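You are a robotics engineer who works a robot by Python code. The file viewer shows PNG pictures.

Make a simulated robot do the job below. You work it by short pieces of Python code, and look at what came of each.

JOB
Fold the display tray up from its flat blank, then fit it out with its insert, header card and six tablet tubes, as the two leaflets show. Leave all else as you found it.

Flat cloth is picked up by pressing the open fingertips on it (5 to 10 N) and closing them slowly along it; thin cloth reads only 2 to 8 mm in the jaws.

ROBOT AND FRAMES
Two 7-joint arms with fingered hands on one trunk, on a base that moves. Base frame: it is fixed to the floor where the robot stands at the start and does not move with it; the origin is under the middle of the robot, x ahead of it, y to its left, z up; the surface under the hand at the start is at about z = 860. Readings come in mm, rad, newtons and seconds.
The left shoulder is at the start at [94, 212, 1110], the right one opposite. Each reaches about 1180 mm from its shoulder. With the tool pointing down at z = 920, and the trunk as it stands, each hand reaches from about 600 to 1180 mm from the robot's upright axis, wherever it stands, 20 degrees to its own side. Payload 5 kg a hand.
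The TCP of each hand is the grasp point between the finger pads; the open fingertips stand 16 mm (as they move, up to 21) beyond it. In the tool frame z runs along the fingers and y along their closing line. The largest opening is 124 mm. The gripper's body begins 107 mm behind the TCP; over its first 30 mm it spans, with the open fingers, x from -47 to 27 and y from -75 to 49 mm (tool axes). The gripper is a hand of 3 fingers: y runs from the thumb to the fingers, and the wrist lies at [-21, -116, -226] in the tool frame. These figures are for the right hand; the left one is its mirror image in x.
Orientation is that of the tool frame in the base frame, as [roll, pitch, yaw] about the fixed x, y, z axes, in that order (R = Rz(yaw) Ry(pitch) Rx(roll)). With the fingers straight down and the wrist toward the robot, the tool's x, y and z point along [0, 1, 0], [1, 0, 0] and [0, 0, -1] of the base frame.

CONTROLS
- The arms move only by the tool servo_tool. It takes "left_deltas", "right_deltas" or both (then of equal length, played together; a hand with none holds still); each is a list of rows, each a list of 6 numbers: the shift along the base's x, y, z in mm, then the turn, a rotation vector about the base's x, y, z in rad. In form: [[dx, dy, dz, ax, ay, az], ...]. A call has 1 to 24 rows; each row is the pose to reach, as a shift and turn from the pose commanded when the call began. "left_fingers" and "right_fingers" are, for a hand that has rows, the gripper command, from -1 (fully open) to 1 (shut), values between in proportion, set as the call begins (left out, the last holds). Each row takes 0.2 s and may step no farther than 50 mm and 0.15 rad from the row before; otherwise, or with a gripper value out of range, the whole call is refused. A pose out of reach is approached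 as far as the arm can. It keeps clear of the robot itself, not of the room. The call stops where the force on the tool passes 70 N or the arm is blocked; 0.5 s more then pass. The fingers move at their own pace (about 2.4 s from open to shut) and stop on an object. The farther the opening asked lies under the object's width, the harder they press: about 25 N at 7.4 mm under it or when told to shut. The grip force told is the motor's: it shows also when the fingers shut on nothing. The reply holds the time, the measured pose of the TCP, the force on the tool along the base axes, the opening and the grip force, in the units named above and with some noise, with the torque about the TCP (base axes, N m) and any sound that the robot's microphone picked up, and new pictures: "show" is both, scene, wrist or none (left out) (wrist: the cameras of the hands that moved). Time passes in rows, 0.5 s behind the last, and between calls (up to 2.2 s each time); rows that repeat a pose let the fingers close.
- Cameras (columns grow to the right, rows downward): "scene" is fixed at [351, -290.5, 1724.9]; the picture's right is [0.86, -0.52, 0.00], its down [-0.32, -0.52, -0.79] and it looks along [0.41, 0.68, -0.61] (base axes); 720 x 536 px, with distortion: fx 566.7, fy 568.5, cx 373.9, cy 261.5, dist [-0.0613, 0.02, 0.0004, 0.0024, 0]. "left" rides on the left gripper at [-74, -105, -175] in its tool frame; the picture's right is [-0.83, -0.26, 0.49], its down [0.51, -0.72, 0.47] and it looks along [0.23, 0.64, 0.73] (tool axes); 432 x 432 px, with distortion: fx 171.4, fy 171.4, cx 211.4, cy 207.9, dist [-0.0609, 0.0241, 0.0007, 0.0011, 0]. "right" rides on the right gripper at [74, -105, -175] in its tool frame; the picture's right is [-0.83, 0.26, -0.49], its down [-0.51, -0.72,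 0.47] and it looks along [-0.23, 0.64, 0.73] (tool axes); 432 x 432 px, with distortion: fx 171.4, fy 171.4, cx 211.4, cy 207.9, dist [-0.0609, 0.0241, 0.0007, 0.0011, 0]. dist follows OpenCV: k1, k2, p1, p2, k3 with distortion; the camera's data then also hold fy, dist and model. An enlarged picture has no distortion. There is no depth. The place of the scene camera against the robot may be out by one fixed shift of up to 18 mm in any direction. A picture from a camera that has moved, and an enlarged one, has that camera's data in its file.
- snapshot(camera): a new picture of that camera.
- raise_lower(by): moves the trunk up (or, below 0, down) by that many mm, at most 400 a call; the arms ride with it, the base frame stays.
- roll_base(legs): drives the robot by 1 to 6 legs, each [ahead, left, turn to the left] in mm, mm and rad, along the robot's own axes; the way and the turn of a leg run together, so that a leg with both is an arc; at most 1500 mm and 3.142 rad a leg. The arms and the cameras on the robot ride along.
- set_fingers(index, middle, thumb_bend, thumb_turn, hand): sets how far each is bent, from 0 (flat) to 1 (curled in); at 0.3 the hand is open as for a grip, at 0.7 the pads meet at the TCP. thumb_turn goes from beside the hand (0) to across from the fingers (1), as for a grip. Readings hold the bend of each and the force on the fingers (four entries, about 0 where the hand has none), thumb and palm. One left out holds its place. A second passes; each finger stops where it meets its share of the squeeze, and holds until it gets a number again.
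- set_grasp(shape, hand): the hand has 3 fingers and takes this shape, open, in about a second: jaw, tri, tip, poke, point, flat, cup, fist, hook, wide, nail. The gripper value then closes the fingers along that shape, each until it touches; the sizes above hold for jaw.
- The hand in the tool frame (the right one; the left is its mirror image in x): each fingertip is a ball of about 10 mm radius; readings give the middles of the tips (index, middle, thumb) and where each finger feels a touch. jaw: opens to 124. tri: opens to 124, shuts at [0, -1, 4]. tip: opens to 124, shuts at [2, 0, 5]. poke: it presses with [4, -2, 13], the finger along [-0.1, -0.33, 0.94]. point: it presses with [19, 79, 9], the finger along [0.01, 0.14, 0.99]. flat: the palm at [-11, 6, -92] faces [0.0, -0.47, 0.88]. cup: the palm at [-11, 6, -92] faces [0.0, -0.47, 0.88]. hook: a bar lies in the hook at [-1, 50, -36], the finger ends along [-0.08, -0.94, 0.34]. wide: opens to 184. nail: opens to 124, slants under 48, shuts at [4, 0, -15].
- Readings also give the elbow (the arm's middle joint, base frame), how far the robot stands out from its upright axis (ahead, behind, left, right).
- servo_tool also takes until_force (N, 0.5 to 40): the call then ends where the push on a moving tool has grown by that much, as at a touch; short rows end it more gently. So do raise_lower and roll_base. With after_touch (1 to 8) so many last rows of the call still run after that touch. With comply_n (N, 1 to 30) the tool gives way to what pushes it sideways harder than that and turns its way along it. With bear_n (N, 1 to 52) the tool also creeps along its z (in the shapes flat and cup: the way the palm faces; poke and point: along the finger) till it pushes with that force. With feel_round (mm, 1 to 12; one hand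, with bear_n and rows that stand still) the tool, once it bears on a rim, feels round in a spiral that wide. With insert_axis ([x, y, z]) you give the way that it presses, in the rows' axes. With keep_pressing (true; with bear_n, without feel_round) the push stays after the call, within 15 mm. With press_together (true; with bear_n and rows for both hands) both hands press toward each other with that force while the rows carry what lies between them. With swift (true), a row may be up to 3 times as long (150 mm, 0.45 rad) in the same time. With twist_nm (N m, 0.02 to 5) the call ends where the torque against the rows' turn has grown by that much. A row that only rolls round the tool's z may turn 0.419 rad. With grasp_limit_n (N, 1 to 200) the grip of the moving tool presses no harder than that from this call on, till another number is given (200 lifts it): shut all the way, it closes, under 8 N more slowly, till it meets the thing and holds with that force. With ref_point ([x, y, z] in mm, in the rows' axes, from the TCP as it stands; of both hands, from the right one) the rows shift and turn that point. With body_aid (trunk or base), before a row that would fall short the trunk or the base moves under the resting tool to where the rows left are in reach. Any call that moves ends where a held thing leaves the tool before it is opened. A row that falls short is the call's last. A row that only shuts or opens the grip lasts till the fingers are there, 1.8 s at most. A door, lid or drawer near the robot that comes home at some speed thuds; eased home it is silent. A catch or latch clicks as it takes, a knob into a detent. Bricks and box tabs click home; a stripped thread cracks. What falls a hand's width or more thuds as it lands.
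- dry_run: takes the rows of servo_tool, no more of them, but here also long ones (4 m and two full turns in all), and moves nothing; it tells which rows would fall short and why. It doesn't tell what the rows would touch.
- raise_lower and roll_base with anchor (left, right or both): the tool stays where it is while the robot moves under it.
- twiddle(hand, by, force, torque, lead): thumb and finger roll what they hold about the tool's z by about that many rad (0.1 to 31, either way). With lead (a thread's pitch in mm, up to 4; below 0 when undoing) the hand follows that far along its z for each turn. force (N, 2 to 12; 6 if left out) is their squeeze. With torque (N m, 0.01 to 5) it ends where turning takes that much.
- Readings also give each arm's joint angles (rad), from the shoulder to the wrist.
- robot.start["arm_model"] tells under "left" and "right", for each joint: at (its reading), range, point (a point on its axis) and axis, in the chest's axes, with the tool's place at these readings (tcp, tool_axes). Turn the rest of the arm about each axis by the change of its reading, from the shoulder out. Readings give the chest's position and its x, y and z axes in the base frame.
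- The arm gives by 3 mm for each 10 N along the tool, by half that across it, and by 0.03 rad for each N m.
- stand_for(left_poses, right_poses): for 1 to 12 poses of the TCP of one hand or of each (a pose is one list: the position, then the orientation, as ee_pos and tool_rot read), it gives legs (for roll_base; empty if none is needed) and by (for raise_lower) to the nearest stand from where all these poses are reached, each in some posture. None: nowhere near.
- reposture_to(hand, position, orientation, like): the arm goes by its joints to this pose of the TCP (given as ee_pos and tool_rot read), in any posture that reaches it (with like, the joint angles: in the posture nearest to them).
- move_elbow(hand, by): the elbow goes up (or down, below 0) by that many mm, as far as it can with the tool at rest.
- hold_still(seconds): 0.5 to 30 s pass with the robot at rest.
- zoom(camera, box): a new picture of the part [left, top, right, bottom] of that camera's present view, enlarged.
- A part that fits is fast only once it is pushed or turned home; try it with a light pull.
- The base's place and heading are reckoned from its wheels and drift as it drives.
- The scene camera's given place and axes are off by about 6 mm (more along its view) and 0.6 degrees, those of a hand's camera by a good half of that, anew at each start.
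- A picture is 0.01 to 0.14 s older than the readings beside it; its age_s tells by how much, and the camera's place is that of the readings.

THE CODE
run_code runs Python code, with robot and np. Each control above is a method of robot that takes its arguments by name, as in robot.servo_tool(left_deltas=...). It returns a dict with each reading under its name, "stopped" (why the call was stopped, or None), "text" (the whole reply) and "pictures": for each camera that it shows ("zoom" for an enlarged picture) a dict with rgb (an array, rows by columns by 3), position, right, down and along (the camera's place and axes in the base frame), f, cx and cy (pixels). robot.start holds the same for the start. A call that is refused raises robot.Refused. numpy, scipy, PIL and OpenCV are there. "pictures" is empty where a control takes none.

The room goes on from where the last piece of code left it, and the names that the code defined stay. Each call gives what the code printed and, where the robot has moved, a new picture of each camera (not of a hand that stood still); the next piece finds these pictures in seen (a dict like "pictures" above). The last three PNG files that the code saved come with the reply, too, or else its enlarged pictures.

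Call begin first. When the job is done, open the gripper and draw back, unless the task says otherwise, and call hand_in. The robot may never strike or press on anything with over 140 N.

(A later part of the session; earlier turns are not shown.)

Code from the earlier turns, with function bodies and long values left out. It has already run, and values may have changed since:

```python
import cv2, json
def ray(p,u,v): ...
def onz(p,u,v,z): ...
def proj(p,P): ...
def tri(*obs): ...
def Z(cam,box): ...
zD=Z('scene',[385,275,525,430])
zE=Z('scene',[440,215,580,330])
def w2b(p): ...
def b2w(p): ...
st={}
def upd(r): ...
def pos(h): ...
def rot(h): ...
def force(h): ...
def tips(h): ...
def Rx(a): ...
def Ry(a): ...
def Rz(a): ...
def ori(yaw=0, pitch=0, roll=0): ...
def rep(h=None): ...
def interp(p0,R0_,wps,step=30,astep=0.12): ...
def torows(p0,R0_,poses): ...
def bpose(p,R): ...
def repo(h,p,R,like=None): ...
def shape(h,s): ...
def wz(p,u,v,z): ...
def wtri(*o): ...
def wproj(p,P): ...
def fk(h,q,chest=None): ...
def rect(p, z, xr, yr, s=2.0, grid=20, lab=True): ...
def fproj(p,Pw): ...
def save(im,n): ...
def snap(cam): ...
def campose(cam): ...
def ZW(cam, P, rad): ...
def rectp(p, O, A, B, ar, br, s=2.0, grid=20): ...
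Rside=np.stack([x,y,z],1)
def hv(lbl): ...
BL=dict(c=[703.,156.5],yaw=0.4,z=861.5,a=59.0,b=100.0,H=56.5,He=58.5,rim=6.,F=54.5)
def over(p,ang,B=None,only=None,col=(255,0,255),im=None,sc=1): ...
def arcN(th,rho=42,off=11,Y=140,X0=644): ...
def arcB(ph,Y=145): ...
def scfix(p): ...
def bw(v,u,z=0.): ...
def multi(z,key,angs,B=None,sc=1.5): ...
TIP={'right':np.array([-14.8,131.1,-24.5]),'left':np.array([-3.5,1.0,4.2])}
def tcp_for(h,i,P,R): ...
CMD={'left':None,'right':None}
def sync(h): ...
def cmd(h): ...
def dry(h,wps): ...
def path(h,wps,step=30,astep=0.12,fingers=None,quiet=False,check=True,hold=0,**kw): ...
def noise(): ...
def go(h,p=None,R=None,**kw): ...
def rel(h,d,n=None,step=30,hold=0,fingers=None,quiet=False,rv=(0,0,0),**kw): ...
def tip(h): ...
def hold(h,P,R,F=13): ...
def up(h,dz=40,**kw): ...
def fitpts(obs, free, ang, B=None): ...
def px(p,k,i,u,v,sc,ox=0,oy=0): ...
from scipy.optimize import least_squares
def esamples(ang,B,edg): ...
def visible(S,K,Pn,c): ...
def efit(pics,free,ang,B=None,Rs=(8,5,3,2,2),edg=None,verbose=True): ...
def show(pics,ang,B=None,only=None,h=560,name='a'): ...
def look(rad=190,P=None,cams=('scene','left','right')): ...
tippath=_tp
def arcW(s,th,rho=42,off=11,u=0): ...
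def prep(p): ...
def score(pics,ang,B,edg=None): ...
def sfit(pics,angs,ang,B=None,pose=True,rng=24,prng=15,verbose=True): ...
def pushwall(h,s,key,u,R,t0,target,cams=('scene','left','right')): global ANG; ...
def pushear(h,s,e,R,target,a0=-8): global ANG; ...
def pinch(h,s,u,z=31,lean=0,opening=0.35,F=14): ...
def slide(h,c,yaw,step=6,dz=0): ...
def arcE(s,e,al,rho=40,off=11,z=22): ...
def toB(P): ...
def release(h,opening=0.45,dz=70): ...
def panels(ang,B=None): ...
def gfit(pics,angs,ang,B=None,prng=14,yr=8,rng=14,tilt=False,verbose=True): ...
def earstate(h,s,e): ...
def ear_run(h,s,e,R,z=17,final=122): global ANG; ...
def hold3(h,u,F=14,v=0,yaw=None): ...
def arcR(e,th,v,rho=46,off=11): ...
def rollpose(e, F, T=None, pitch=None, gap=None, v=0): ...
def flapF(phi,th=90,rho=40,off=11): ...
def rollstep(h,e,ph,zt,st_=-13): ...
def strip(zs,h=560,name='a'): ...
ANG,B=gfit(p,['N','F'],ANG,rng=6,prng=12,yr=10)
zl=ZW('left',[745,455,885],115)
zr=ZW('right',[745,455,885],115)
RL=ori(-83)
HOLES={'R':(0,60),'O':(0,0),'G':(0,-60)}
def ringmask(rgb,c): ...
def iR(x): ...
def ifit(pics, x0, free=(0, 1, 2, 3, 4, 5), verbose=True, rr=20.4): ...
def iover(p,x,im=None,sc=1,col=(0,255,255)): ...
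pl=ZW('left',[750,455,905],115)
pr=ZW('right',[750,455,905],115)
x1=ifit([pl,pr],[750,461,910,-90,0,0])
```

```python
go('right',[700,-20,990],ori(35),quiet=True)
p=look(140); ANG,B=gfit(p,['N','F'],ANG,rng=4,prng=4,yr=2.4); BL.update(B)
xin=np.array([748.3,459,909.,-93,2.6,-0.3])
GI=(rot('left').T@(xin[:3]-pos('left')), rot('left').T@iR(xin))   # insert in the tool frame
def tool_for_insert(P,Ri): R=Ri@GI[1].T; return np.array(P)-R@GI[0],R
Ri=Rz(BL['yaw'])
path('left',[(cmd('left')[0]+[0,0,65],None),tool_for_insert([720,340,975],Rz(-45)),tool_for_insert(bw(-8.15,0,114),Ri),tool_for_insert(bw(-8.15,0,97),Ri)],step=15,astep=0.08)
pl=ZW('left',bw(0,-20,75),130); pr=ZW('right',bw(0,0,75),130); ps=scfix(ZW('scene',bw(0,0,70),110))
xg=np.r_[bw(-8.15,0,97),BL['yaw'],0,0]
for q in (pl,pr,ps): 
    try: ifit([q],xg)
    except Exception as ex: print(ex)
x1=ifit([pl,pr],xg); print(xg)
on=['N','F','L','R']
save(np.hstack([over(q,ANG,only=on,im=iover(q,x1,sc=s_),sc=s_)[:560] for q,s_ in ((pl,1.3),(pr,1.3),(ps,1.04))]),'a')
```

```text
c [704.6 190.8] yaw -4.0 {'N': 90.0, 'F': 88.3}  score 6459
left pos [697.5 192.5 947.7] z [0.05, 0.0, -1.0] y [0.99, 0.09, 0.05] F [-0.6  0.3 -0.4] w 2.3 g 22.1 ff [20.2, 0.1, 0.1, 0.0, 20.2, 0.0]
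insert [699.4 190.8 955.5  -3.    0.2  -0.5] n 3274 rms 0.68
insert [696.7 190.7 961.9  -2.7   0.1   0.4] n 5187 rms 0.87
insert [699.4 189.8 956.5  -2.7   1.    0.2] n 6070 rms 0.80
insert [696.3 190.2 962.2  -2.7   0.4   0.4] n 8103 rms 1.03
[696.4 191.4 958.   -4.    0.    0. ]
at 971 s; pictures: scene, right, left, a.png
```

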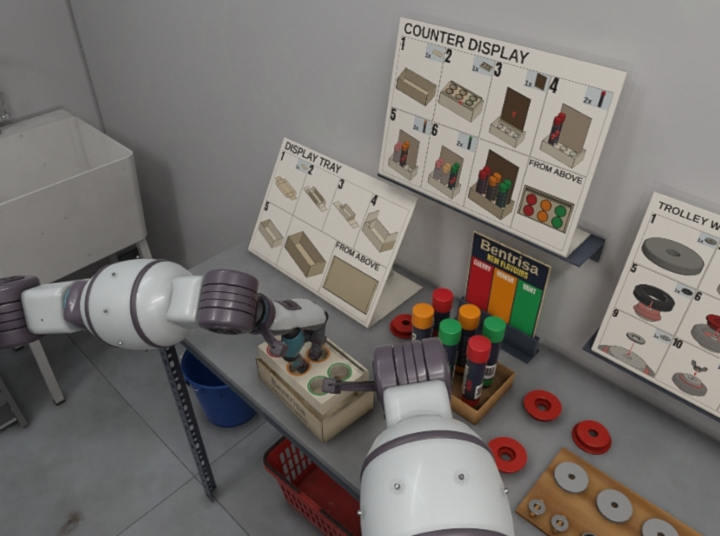

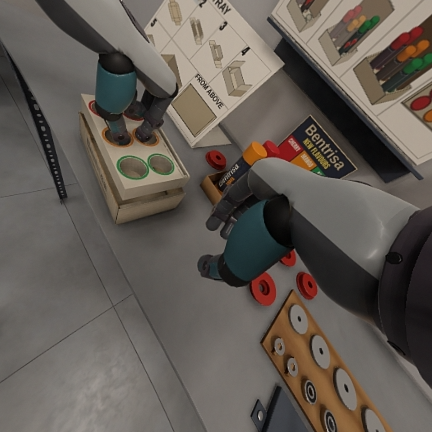

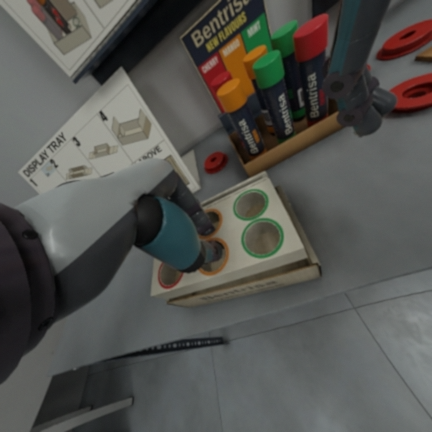

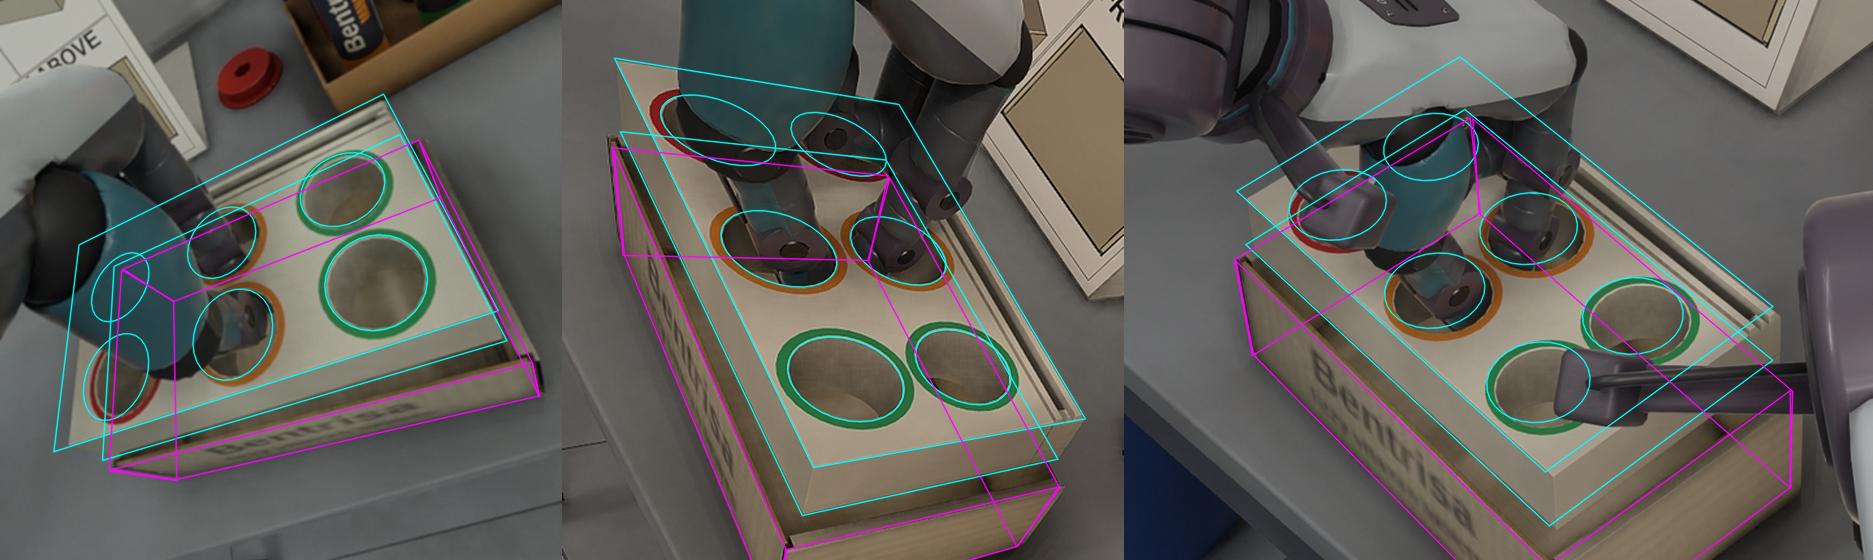

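```python
def nudge(h,d,dyaw=0,piv=None,**kw):
    p0,Q0=cmd(h);piv=p0 if piv is None else np.array(piv,float);Q=Rz(dyaw)
    return go(h,piv+Q@(p0-piv)+np.array(d,float),Q@Q0,**kw)
nudge('left',[-2,-1,-2],-1.2,step=2)
pl=ZW('left',bw(0,-20,60),130); pr=ZW('right',bw(0,0,60),130); ps=scfix(ZW('scene',bw(0,0,60),110))
O=bw(0,0,60);A=Rz(BL['yaw'])@[0,-1,0];Bv=Rz(BL['yaw'])@[-1,0,0]
save(np.vstack([rectp(q,O,A,Bv,(-115,115),(-70,75),s=4.5,grid=10) for q in (pl,pr)]),'a')
```

```text
left pos [694.2 193.7 947.8] z [0.05, -0.0, -1.0] y [1.0, 0.07, 0.05] F [ 0.3  0.4 -0.5] w 2.3 g 21.7 ff [20.2, 0.0, 0.0, 0.0, 20.1, 0.0]
at 972 s; pictures: scene, a.png
```

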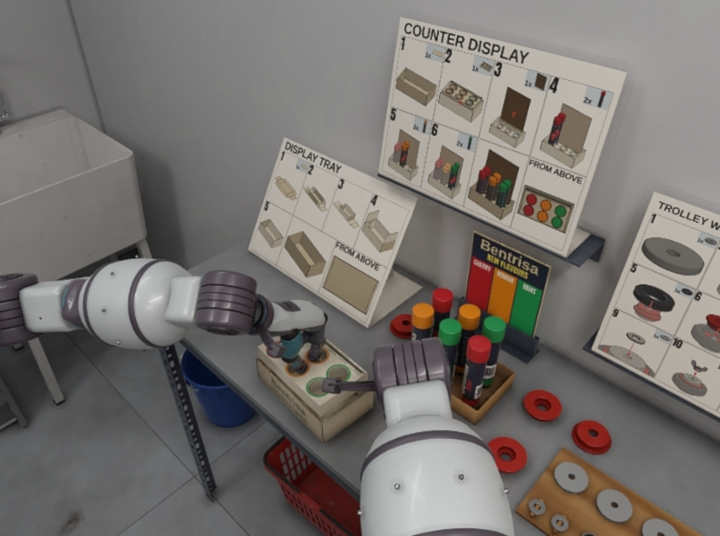

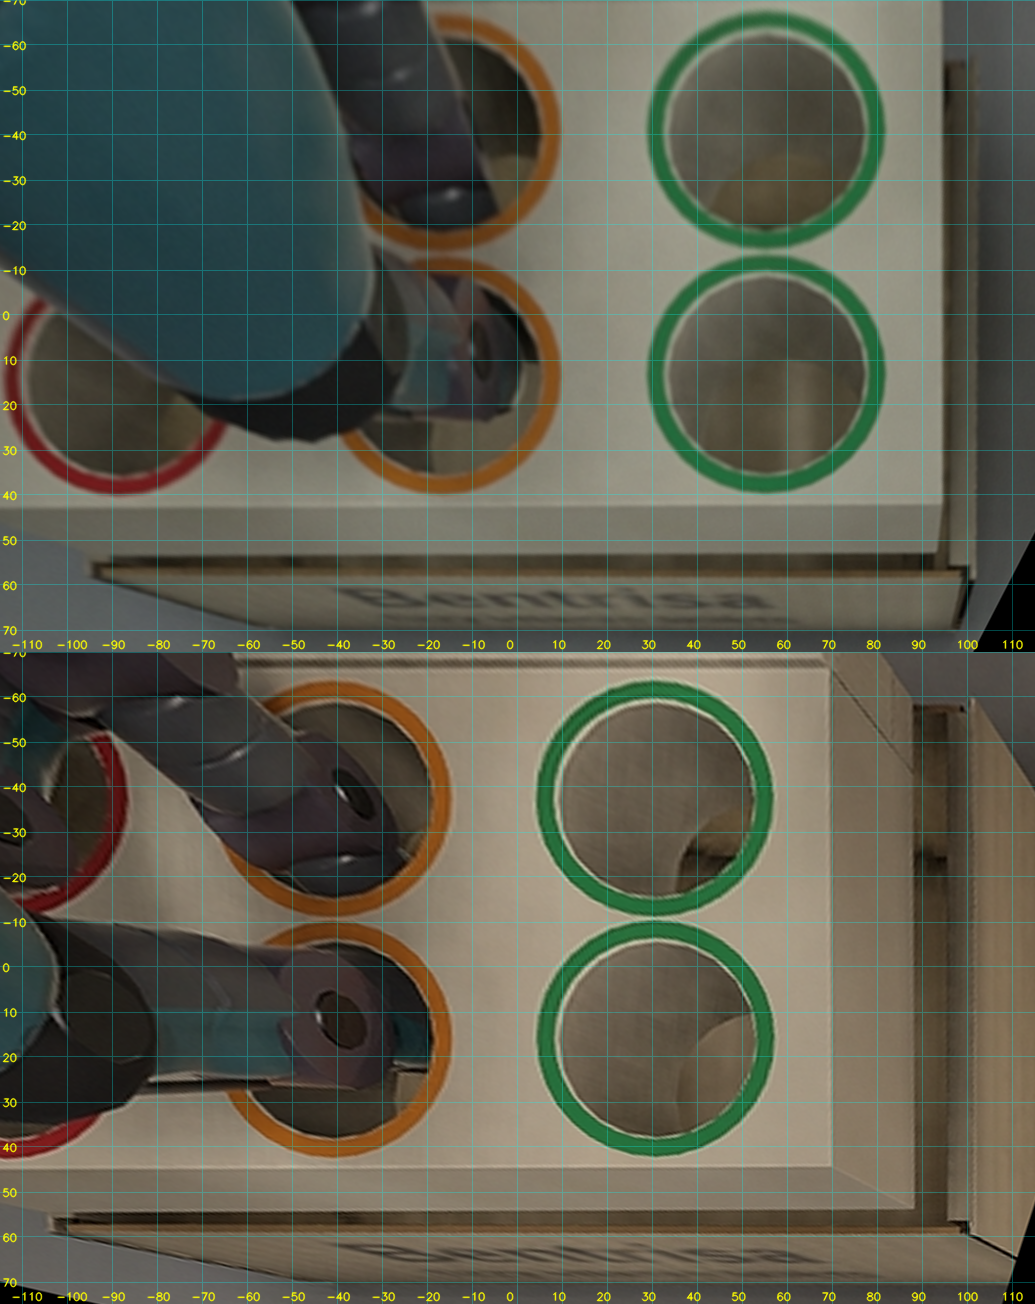

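```python
nudge('left',[1,-0.5,0],0,step=2,quiet=True)
r=rel('left',[0,0,-24],n=12,until_force=2.5)
if not r['stopped']:
    r=rel('left',[0,0,-44],n=22,until_force=2.5)
strip([ZW('left',bw(0,-20,40),130),ZW('right',bw(0,0,40),130),scfix(ZW('scene',bw(0,0,40),110))],h=450)
```

```text
left pos [695.4 193.9 925.2] z [0.05, -0.0, -1.0] y [1.0, 0.07, 0.05] F [ 0.2  0.3 -0.2] w 2.3 g 22.0 ff [20.2, 0.1, 0.0, 0.0, 20.1, 0.0]
left pos [696.4 193.  884.2] z [0.05, -0.0, -1.0] y [1.0, 0.07, 0.05] F [0.3 0.3 0.6] w 2.3 g 21.7 ff [20.6, 0.0, 0.1, 0.1, 20.4, 0.0]
STOPPED: stopped in row 22 (left hand): the force on the tool changed by as much as was asked; the commanded pose now lies on the row's line, as far along as the tool got
at 981 s; pictures: scene, left, a.png
```

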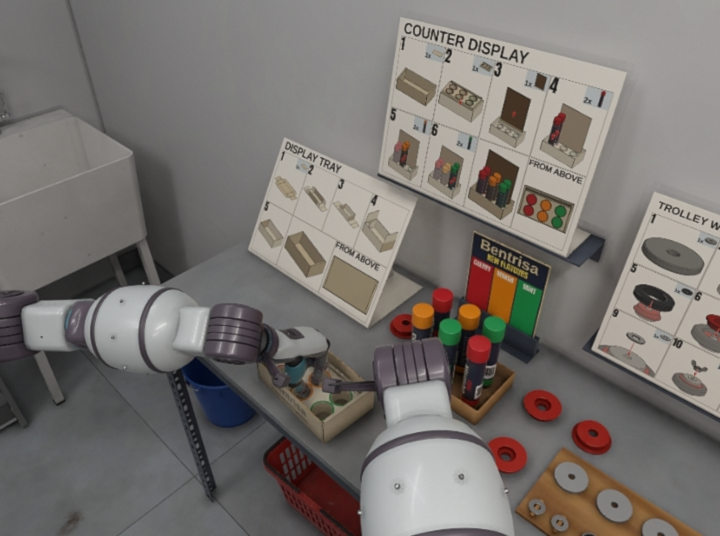

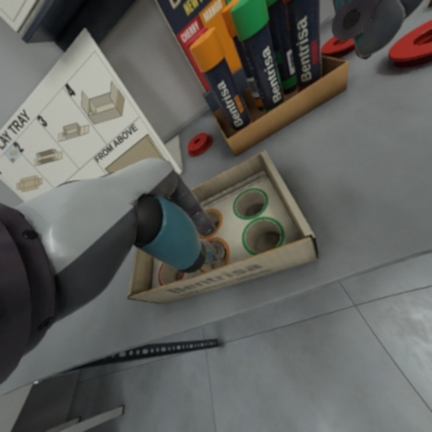

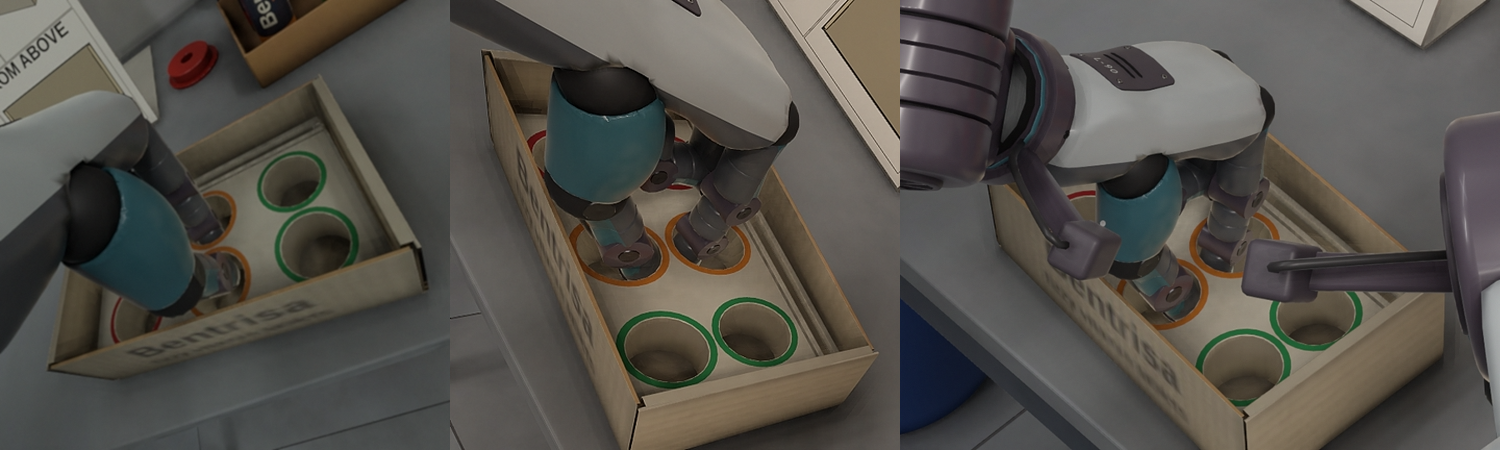

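```python
rel('left',[0,0,0],n=4,fingers=0.76)
up('left',100,step=8)
go('left',[760,330,1060],ori(-10),quiet=True)
go('right',[730,-150,1060],ori(0),quiet=True)
zl=ZW('left',[1000,50,980],190); zr=ZW('right',[1000,50,980],190); zs=scfix(ZW('scene',[980,40,980],150))
CZ=[zl,zr,zs]; strip(CZ,h=648)
```

```text
left pos [696.4 193.  884.1] z [0.05, -0.0, -1.0] y [1.0, 0.07, 0.05] F [-0.8  0.2 -0.5] w 17.7 g 0.0 ff [0.0, 0.1, 0.0, 0.0, 0.0, 0.0]
at 989 s; pictures: scene, right, left
```

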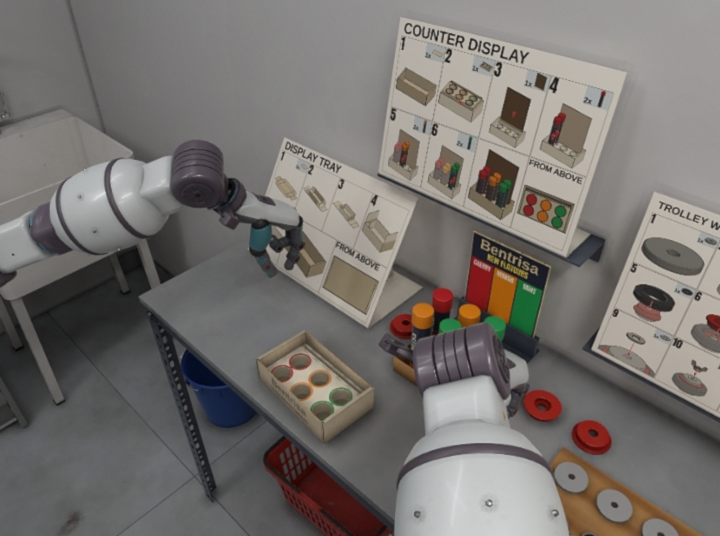

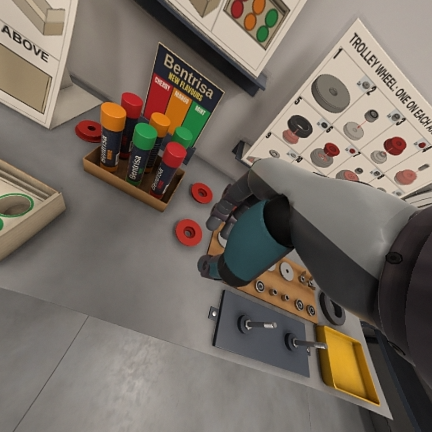

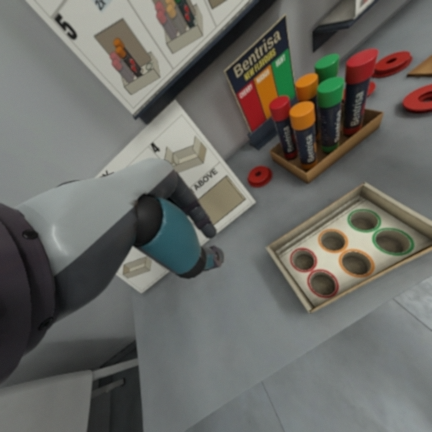

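```python
strip([zl],h=864,name='a'); strip([zr],h=864,name='b')
```

```text
at 989 s; pictures: a.png, b.png
```

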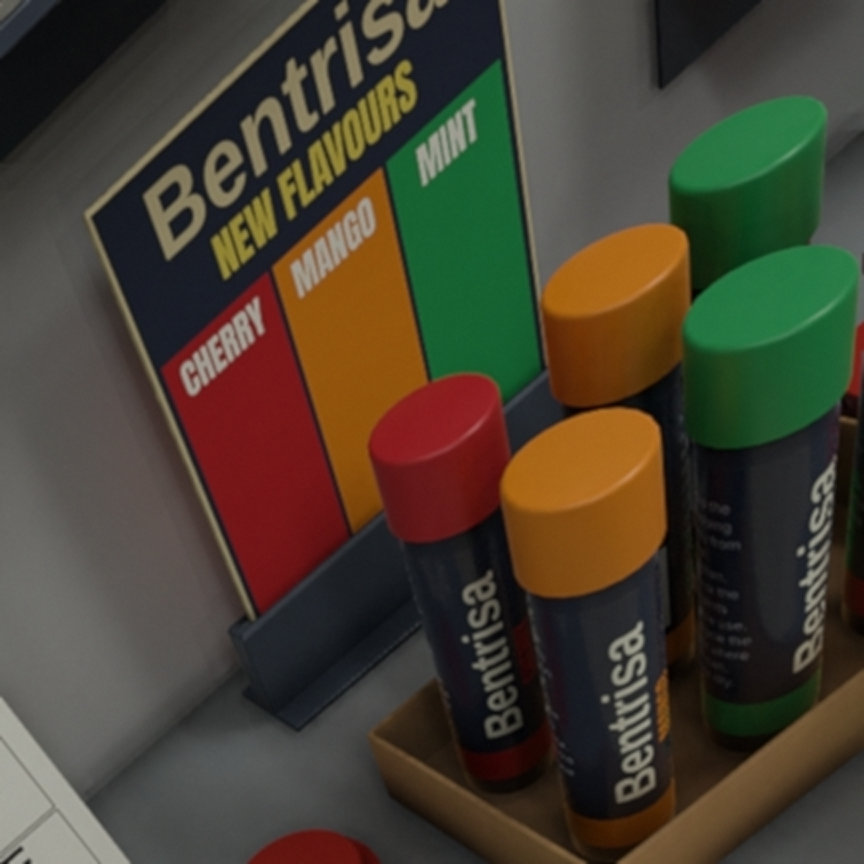

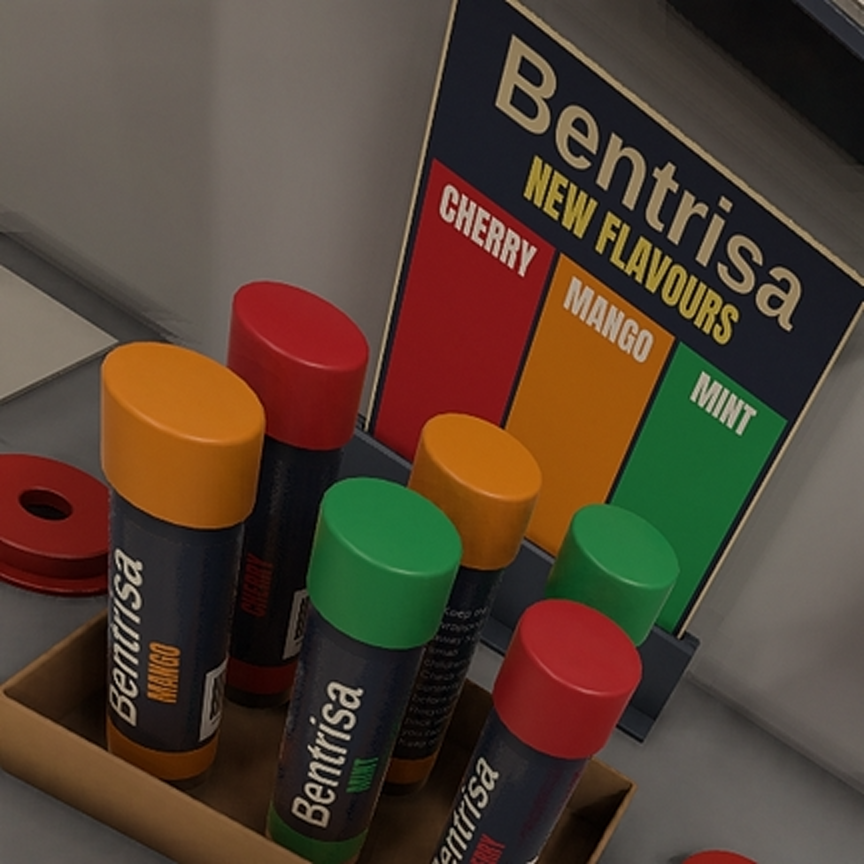

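```python
def o2(p,u,v,sc=2): return (p,(u+.5)/sc-.5,(v+.5)/sc-.5)
for nm,a,b in [('red TL',(163,368),(435,160)),('green TR',(500,60),(786,418)),('card L at holder',(253,620),(366,430)),('mango TL',(276,273),(561,255)),('red far',(434,418),(302,326)),('orange near',(581,459),(183,390)),('orange far',(615,271),(481,457)),('green near',(771,299),(391,524)),('green far',(748,150),(626,547))]:
    print(nm,wtri(o2(zl,*a),o2(zr,*b)))
print('card TL',wtri(o2(zl,84,214),(scfix(zE),188,76)))
print('red near',wtri(o2(zr,578,646),(scfix(zD),444,236)), wz(scfix(zD),444,236,1005))
z1=Z('left',[100,0,330,150]); z2=Z('right',[120,0,300,150]); z3=scfix(Z('scene',[455,195,620,370]))
strip([z1,z2],h=800); strip([z3],h=700,name='b')
```

```text
red TL (array([1073.5,  103.7, 1035.1]), [0.2, 0.2])
green TR (array([1074.7,  -55. , 1036.2]), [0.0, 0.0])
card L at holder (array([1073.8,  108.1,  915.8]), [0.1, 0.1])
mango TL (array([1073.9,   49.8, 1033.9]), [0.9, 0.9])
red far (array([ 947. ,   81.5, 1024.2]), [0.3, 0.3])
orange near (array([ 886.9,   81.2, 1024.8]), [0.4, 0.4])
orange far (array([ 943.4,   17.5, 1024.3]), [0.7, 0.7])
green near (array([ 887.9,   19.6, 1024.4]), [0.5, 0.5])
green far (array([ 948.9,  -34.8, 1023. ]), [0.2, 0.2])
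card TL (array([1074.1,  107.9, 1091.9]), [2.3, 2.3])
red near (array([ 891.9,  -41.9, 1019.8]), [0.8, 0.8]) [ 904.1  -35.6 1005. ]
at 989 s; pictures: a.png, b.png
```

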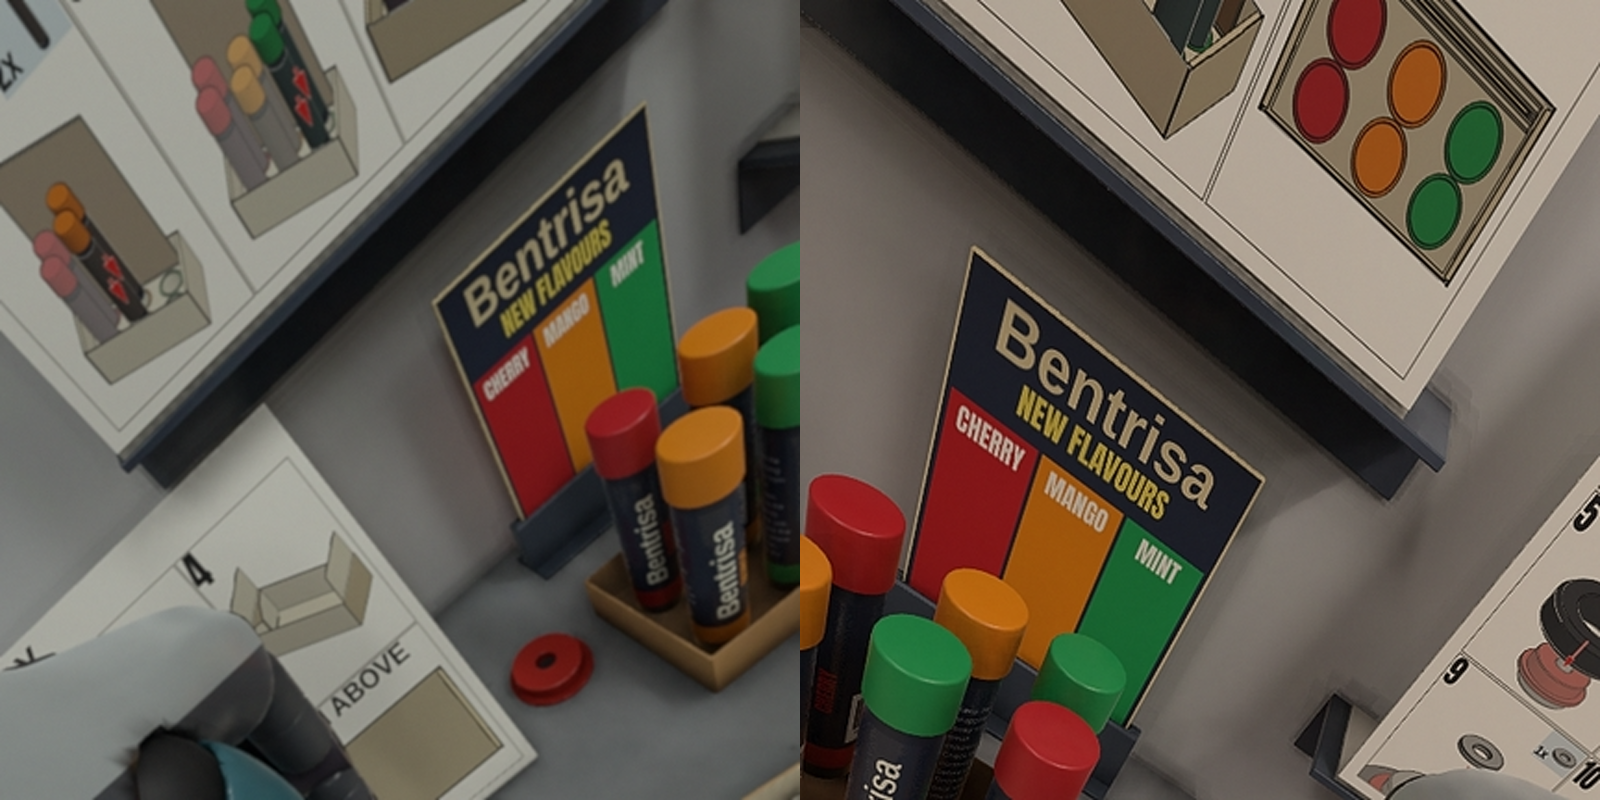

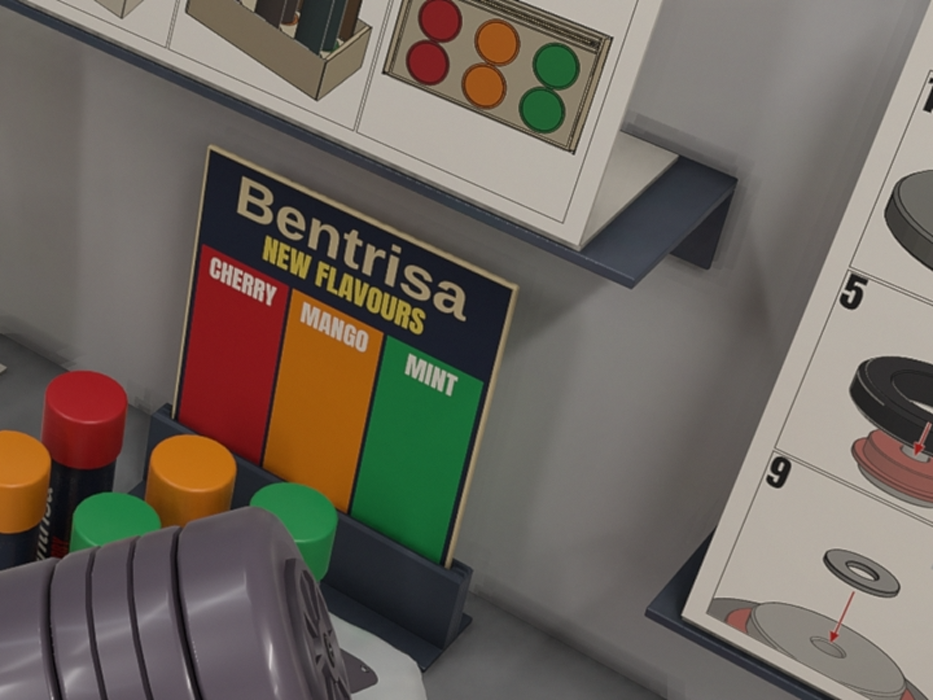

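```python
s1=800/432; s3=700/540
def a1(u,v): return o2(z1,u,v,s1)
def a2(u,v): return o2(z2,u-800,v,s1)
def a3(u,v): return o2(z3,u,v,s3)
print('card TL',wtri(a1(432,302),a2(975,246),a3(209,146)))
print('card TR',wtri(a1(645,102),a2(1266,482),a3(518,287)))
print('shelf front R bottom',wtri(a2(1438,472),a3(632,288)))
print('shelf front R top',wtri(a2(1446,461),a3(634,279)))
print('bracket bottom R',wtri(a2(1388,501),a3(710,269)))
print('leaflet corner',wtri(a2(1405,415),a3(581,248)))
print('holder TR back',wtri(a2(1141,732),a3(472,570)))
def onX(p,u,v,X):
    o,d=ray(p,u,v);o=b2w(o);d=b2w(d);return o+d*(X-o[0])/d[0]
print('holder L top',onX(*a3(168,405),1080),onX(*a1(509,527),1080))
print('holder base', wz(*a1(547,577),861), wz(*a3(428,670),861), wz(*a3(473,620),861))
print('wall/floor',wz(*a1(445,605),860),wz(*a3(520,625),860),wz(*a3(10,338),860))
print('shelf back R',wtri(a3(737,179),a2(1450,403)))
```

```text
card TL (array([1073.2,  107.8, 1093.4]), [1.9, 2.0, 3.5])
card TR (array([1076.1,  -61.2, 1092.9]), [2.1, 0.9, 2.6])
shelf front R bottom (array([1025.1, -127. , 1155.2]), [1.0, 1.0])
shelf front R top (array([1024.5, -126.9, 1160.2]), [1.0, 1.0])
bracket bottom R (array([1121.3, -125.8, 1110.6]), [1.7, 1.7])
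leaflet corner (array([1026.2, -101.6, 1162.4]), [1.5, 1.5])
holder TR back (array([1078.4,  -71.1,  915.6]), [2.0, 2.0])
holder L top [1080.   115.8  909.6] [1080.   119.3  915.4]
holder base [1057.7  113.5  861. ] [1052.4  -72.3  861. ] [1098.8  -71.3  861. ]
wall/floor [1124.6  194.9  860. ] [1113.3  -90.6  860. ] [1114.   251.4  860. ]
shelf back R (array([1120.2, -124.5, 1161.4]), [3.2, 3.2])
at 989 s; pictures: none, as the robot has not moved
```

```python
go('right',[680,-250,1060],ori(0),quiet=True)
go('left',[600,200,1100],Rside,quiet=True)
shape('left','wide'); upd(robot.hold_still(seconds=1.5))
ims=[]
def hv(lbl):
    R=rot('left');O=pos('left')
    z=scfix(ZW('scene',O+R@np.array([0,0,-70]),130))
    im=rectp(z,O,R[:,1],R[:,2],(-130,140),(-150,20),s=3)
    for t in st['left_fingertips']: cv2.circle(im,(int((t[1]+130)*3),int((t[2]+150)*3)),30,(255,0,0),1)
    cv2.putText(im,lbl,(300,30),0,1,(255,255,0),2); ims.append(im)
    print(lbl,st['left_bend'],st['left_fingertips'],st['left_gripper_width'])
hv('wide open')
rel('left',[0,0,0],n=4,fingers=-0.83,quiet=True); upd(robot.hold_still(seconds=1)); hv('wide -0.83')
save(np.hstack(ims),'a')
```

```text
wide open [0.15, 0.16, 0.0, 1.0] [[-8.0, 101.1, -19.2], [15.6, 102.3, -18.3], [0.4, -103.0, -19.1]] 183.3
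wide -0.83 [0.2, 0.2, 0.0, 1.0] [[-7.0, 92.8, -12.1], [16.3, 94.1, -10.4], [0.5, -95.4, -11.3]] 168.4
at 997 s; pictures: scene, right, left, a.png
```

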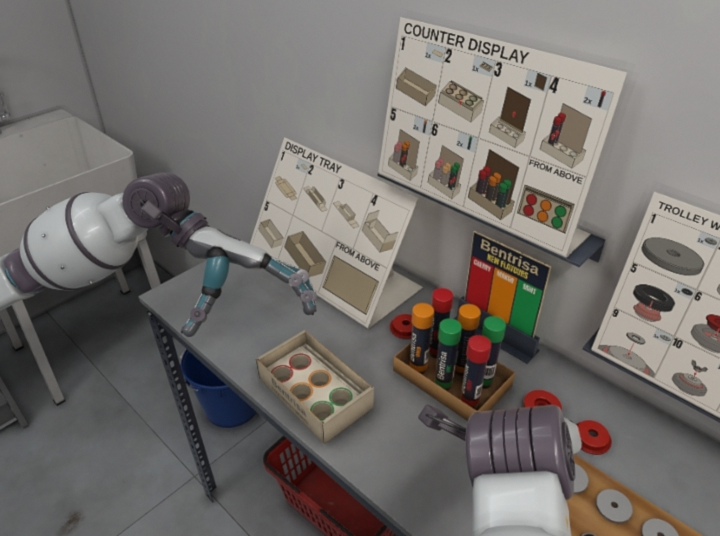

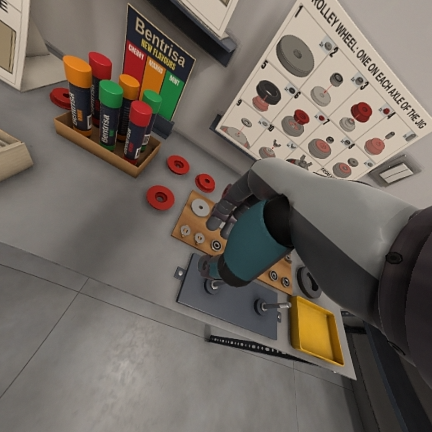

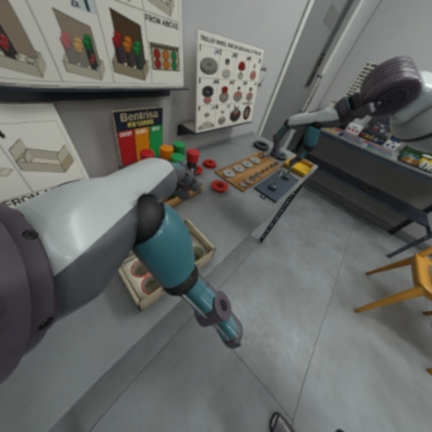

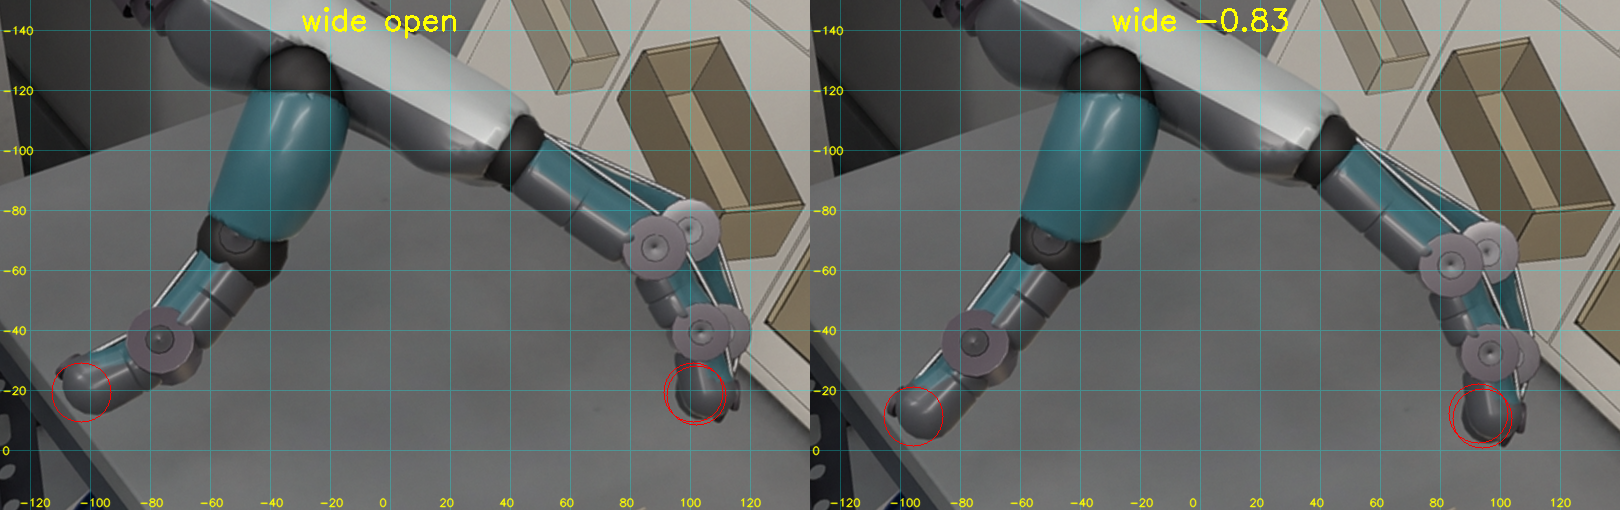

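```python
shape('left','jaw'); upd(robot.hold_still(seconds=1.0))
ims=[]
def hv(lbl):
    R=rot('left');O=pos('left')
    z=scfix(ZW('scene',O+R@np.array([0,10,-55]),95))
    im=rectp(z,O,R[:,1],R[:,2],(-70,100),(-125,25),s=3,grid=10)
    for t in st['left_fingertips']: cv2.circle(im,(int((t[1]+70)*3),int((t[2]+125)*3)),30,(255,0,0),1)
    cv2.putText(im,lbl,(40,25),0,.7,(255,255,0),2); ims.append(im)
    print(lbl,st['left_bend'],st['left_fingertips'],st['left_finger forces'])
def sf(h,**k):
    upd(robot.set_fingers(hand=h,**k)); upd(robot.hold_still(seconds=0.6))
sf('left',index=0.5,middle=0.5,thumb_bend=0.6,thumb_turn=1.0); hv('i.5 t.6')
sf('left',thumb_bend=0.7); hv('i.5 t.7')
sf('left',thumb_bend=0.8); hv('i.5 t.8')
sf('left',thumb_bend=0.9); hv('i.5 t.9')
sf('left',thumb_bend=0.8); sf('left',index=0.6,middle=0.6); hv('i.6 t.8')
sf('left',index=0.7,middle=0.7); hv('i.7 t.8')
save(np.vstack([np.hstack(ims[:3]),np.hstack(ims[3:])]),'a')
```

```text
i.5 t.6 [0.5, 0.5, 0.61, 1.0] [[-8.8, 41.2, 4.5], [14.7, 40.3, 4.6], [-0.5, -26.5, 3.7]] [0.0, 0.0, 0.1, 0.0, 0.1, 0.1]
i.5 t.7 [0.5, 0.5, 0.69, 1.0] [[-8.8, 41.2, 4.5], [14.7, 40.3, 4.6], [0.2, -10.7, 2.8]] [0.0, 0.0, 0.1, 0.0, 0.1, 0.1]
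i.5 t.8 [0.5, 0.5, 0.8, 1.0] [[-8.8, 41.2, 4.5], [14.7, 40.3, 4.6], [-5.4, 11.8, -5.8]] [0.0, 0.1, 0.0, 0.1, 0.0, 0.0]
i.5 t.9 [0.5, 0.5, 0.87, 0.94] [[-8.8, 41.2, 4.5], [14.7, 40.3, 4.6], [-16.2, 22.4, -16.0]] [0.0, 0.1, 0.0, 0.0, 0.1, 0.0]
i.6 t.8 [0.59, 0.6, 0.79, 1.0] [[-8.9, 26.4, 4.9], [14.6, 25.9, 5.1], [-5.2, 11.1, -5.6]] [0.1, 0.1, 0.0, 0.0, 0.0, 0.1]
i.7 t.8 [0.62, 0.7, 0.76, 1.0] [[-8.6, 18.1, 6.9], [15.4, 10.3, 5.4], [-4.2, 6.9, -4.1]] [0.0, 0.0, 0.1, 0.0, 0.0, 0.0]
at 1011 s; pictures: scene, left, a.png
```

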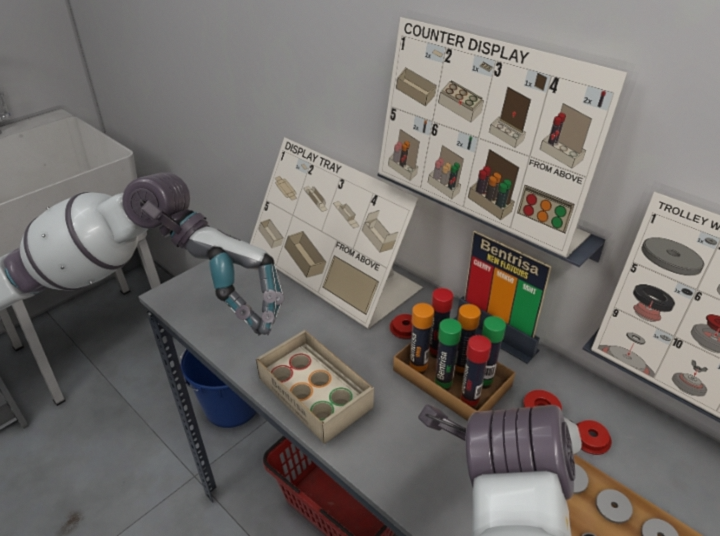

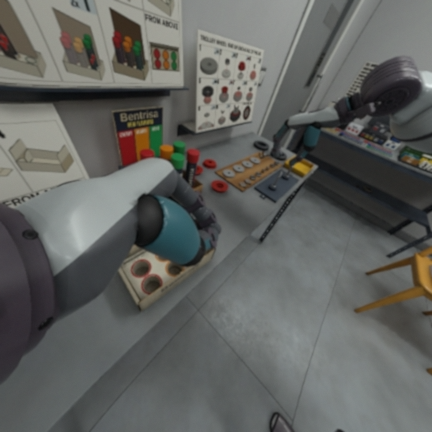

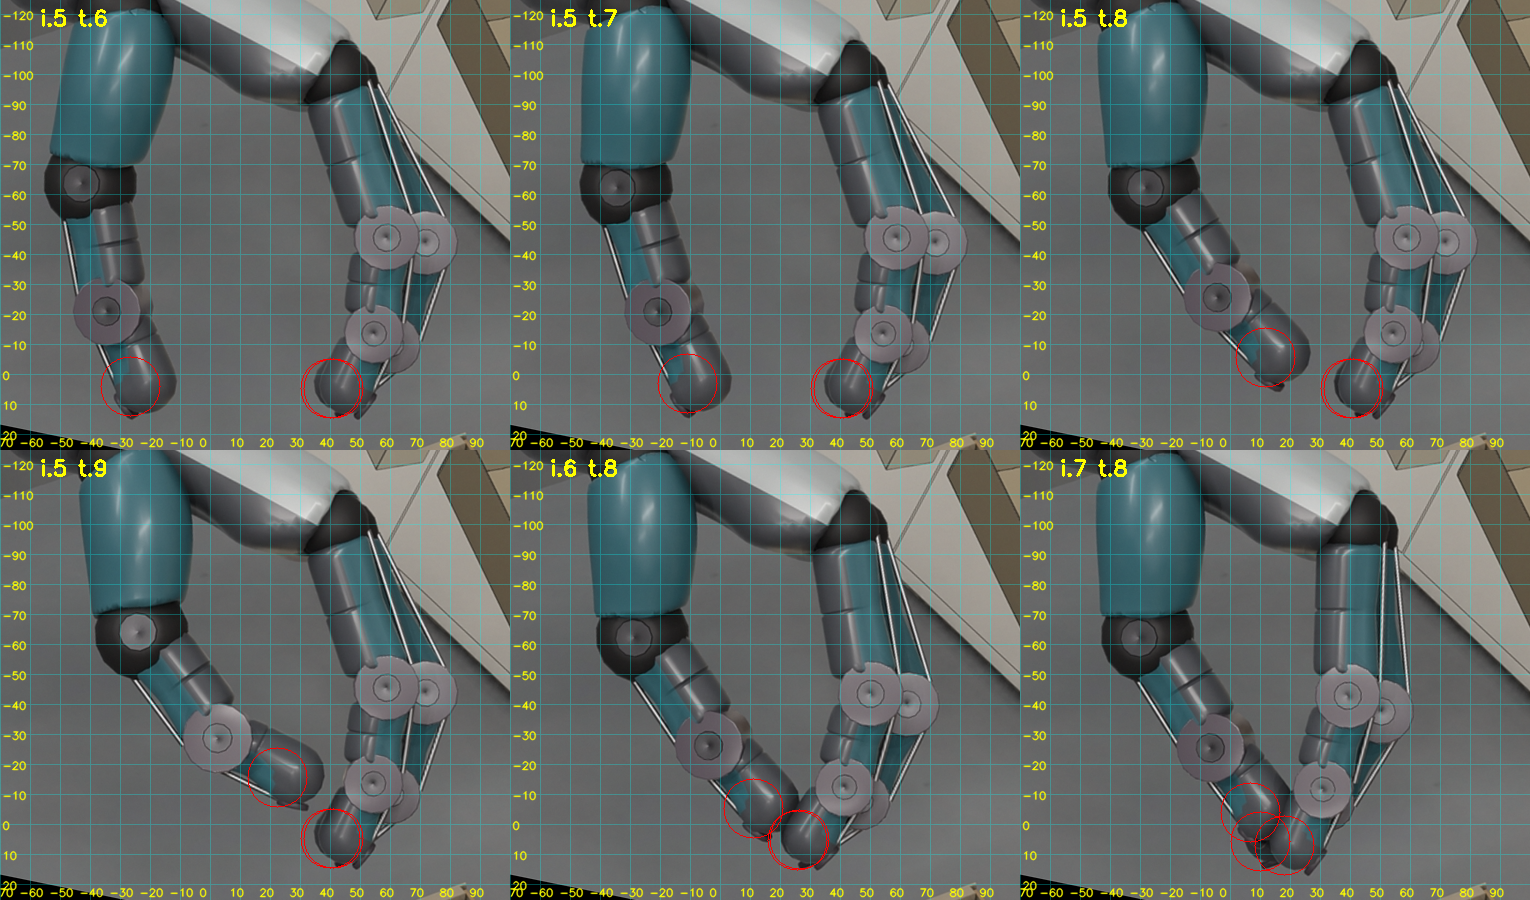

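```python
print('trolley shelf corner',wtri(a3(647,612),a2(1311,774)), 'leaflet',wtri(a3(682,617),a2(1337,779)))
shape('left','jaw')
go('left',[700,330,1080],ori(-15),quiet=True)
r=upd(robot.roll_base(legs=[[130,0,0]],anchor='both')); CMD['left']=CMD['right']=None
print(st['stopped'],b2w(list(st['robot x, y, heading'][:2])+[0]),st['robot x, y, heading']); rep()
go('left',[790,300,1060],ori(-15),quiet=True)
go('right',[800,-200,1070],ori(0),quiet=True)
zl=ZW('left',[1070,25,1020],200); zr=ZW('right',[1070,25,1020],200)
save(np.hstack([rectp(z,[1074.5,0,0],[0,-1,0],[0,0,-1],(-130,90),(-1170,-880),s=3,grid=10) for z in (zl,zr)]),'a')
```

```text
trolley shelf corner (array([1025.9, -172.3,  996.9]), [0.8, 0.8]) leaflet (array([1026. , -186.8, 1004.2]), [0.8, 0.8])
None [ 38.7 151.    0. ] [-5.8, 155.8, 0.29]
left pos [ 701.8  332.8 1080.7] z [-0.0, 0.0, -1.0] y [0.97, -0.26, -0.0] F [-1.1  0.8 -0.1] w 121.4 g 0.1 ff [0.0, 0.0, 0.0, 0.1, 0.0, 0.0]
right pos [ 681.9 -250.8 1057.7] z [0.01, 0.0, -1.0] y [1.0, -0.01, 0.01] F [ 0.7 -0.2  0.4] w 35.6 g 0.1 ff [0.0, 0.0, 0.0, 0.0, 0.0, 0.1]
at 1021 s; pictures: scene, right, left, a.png
```

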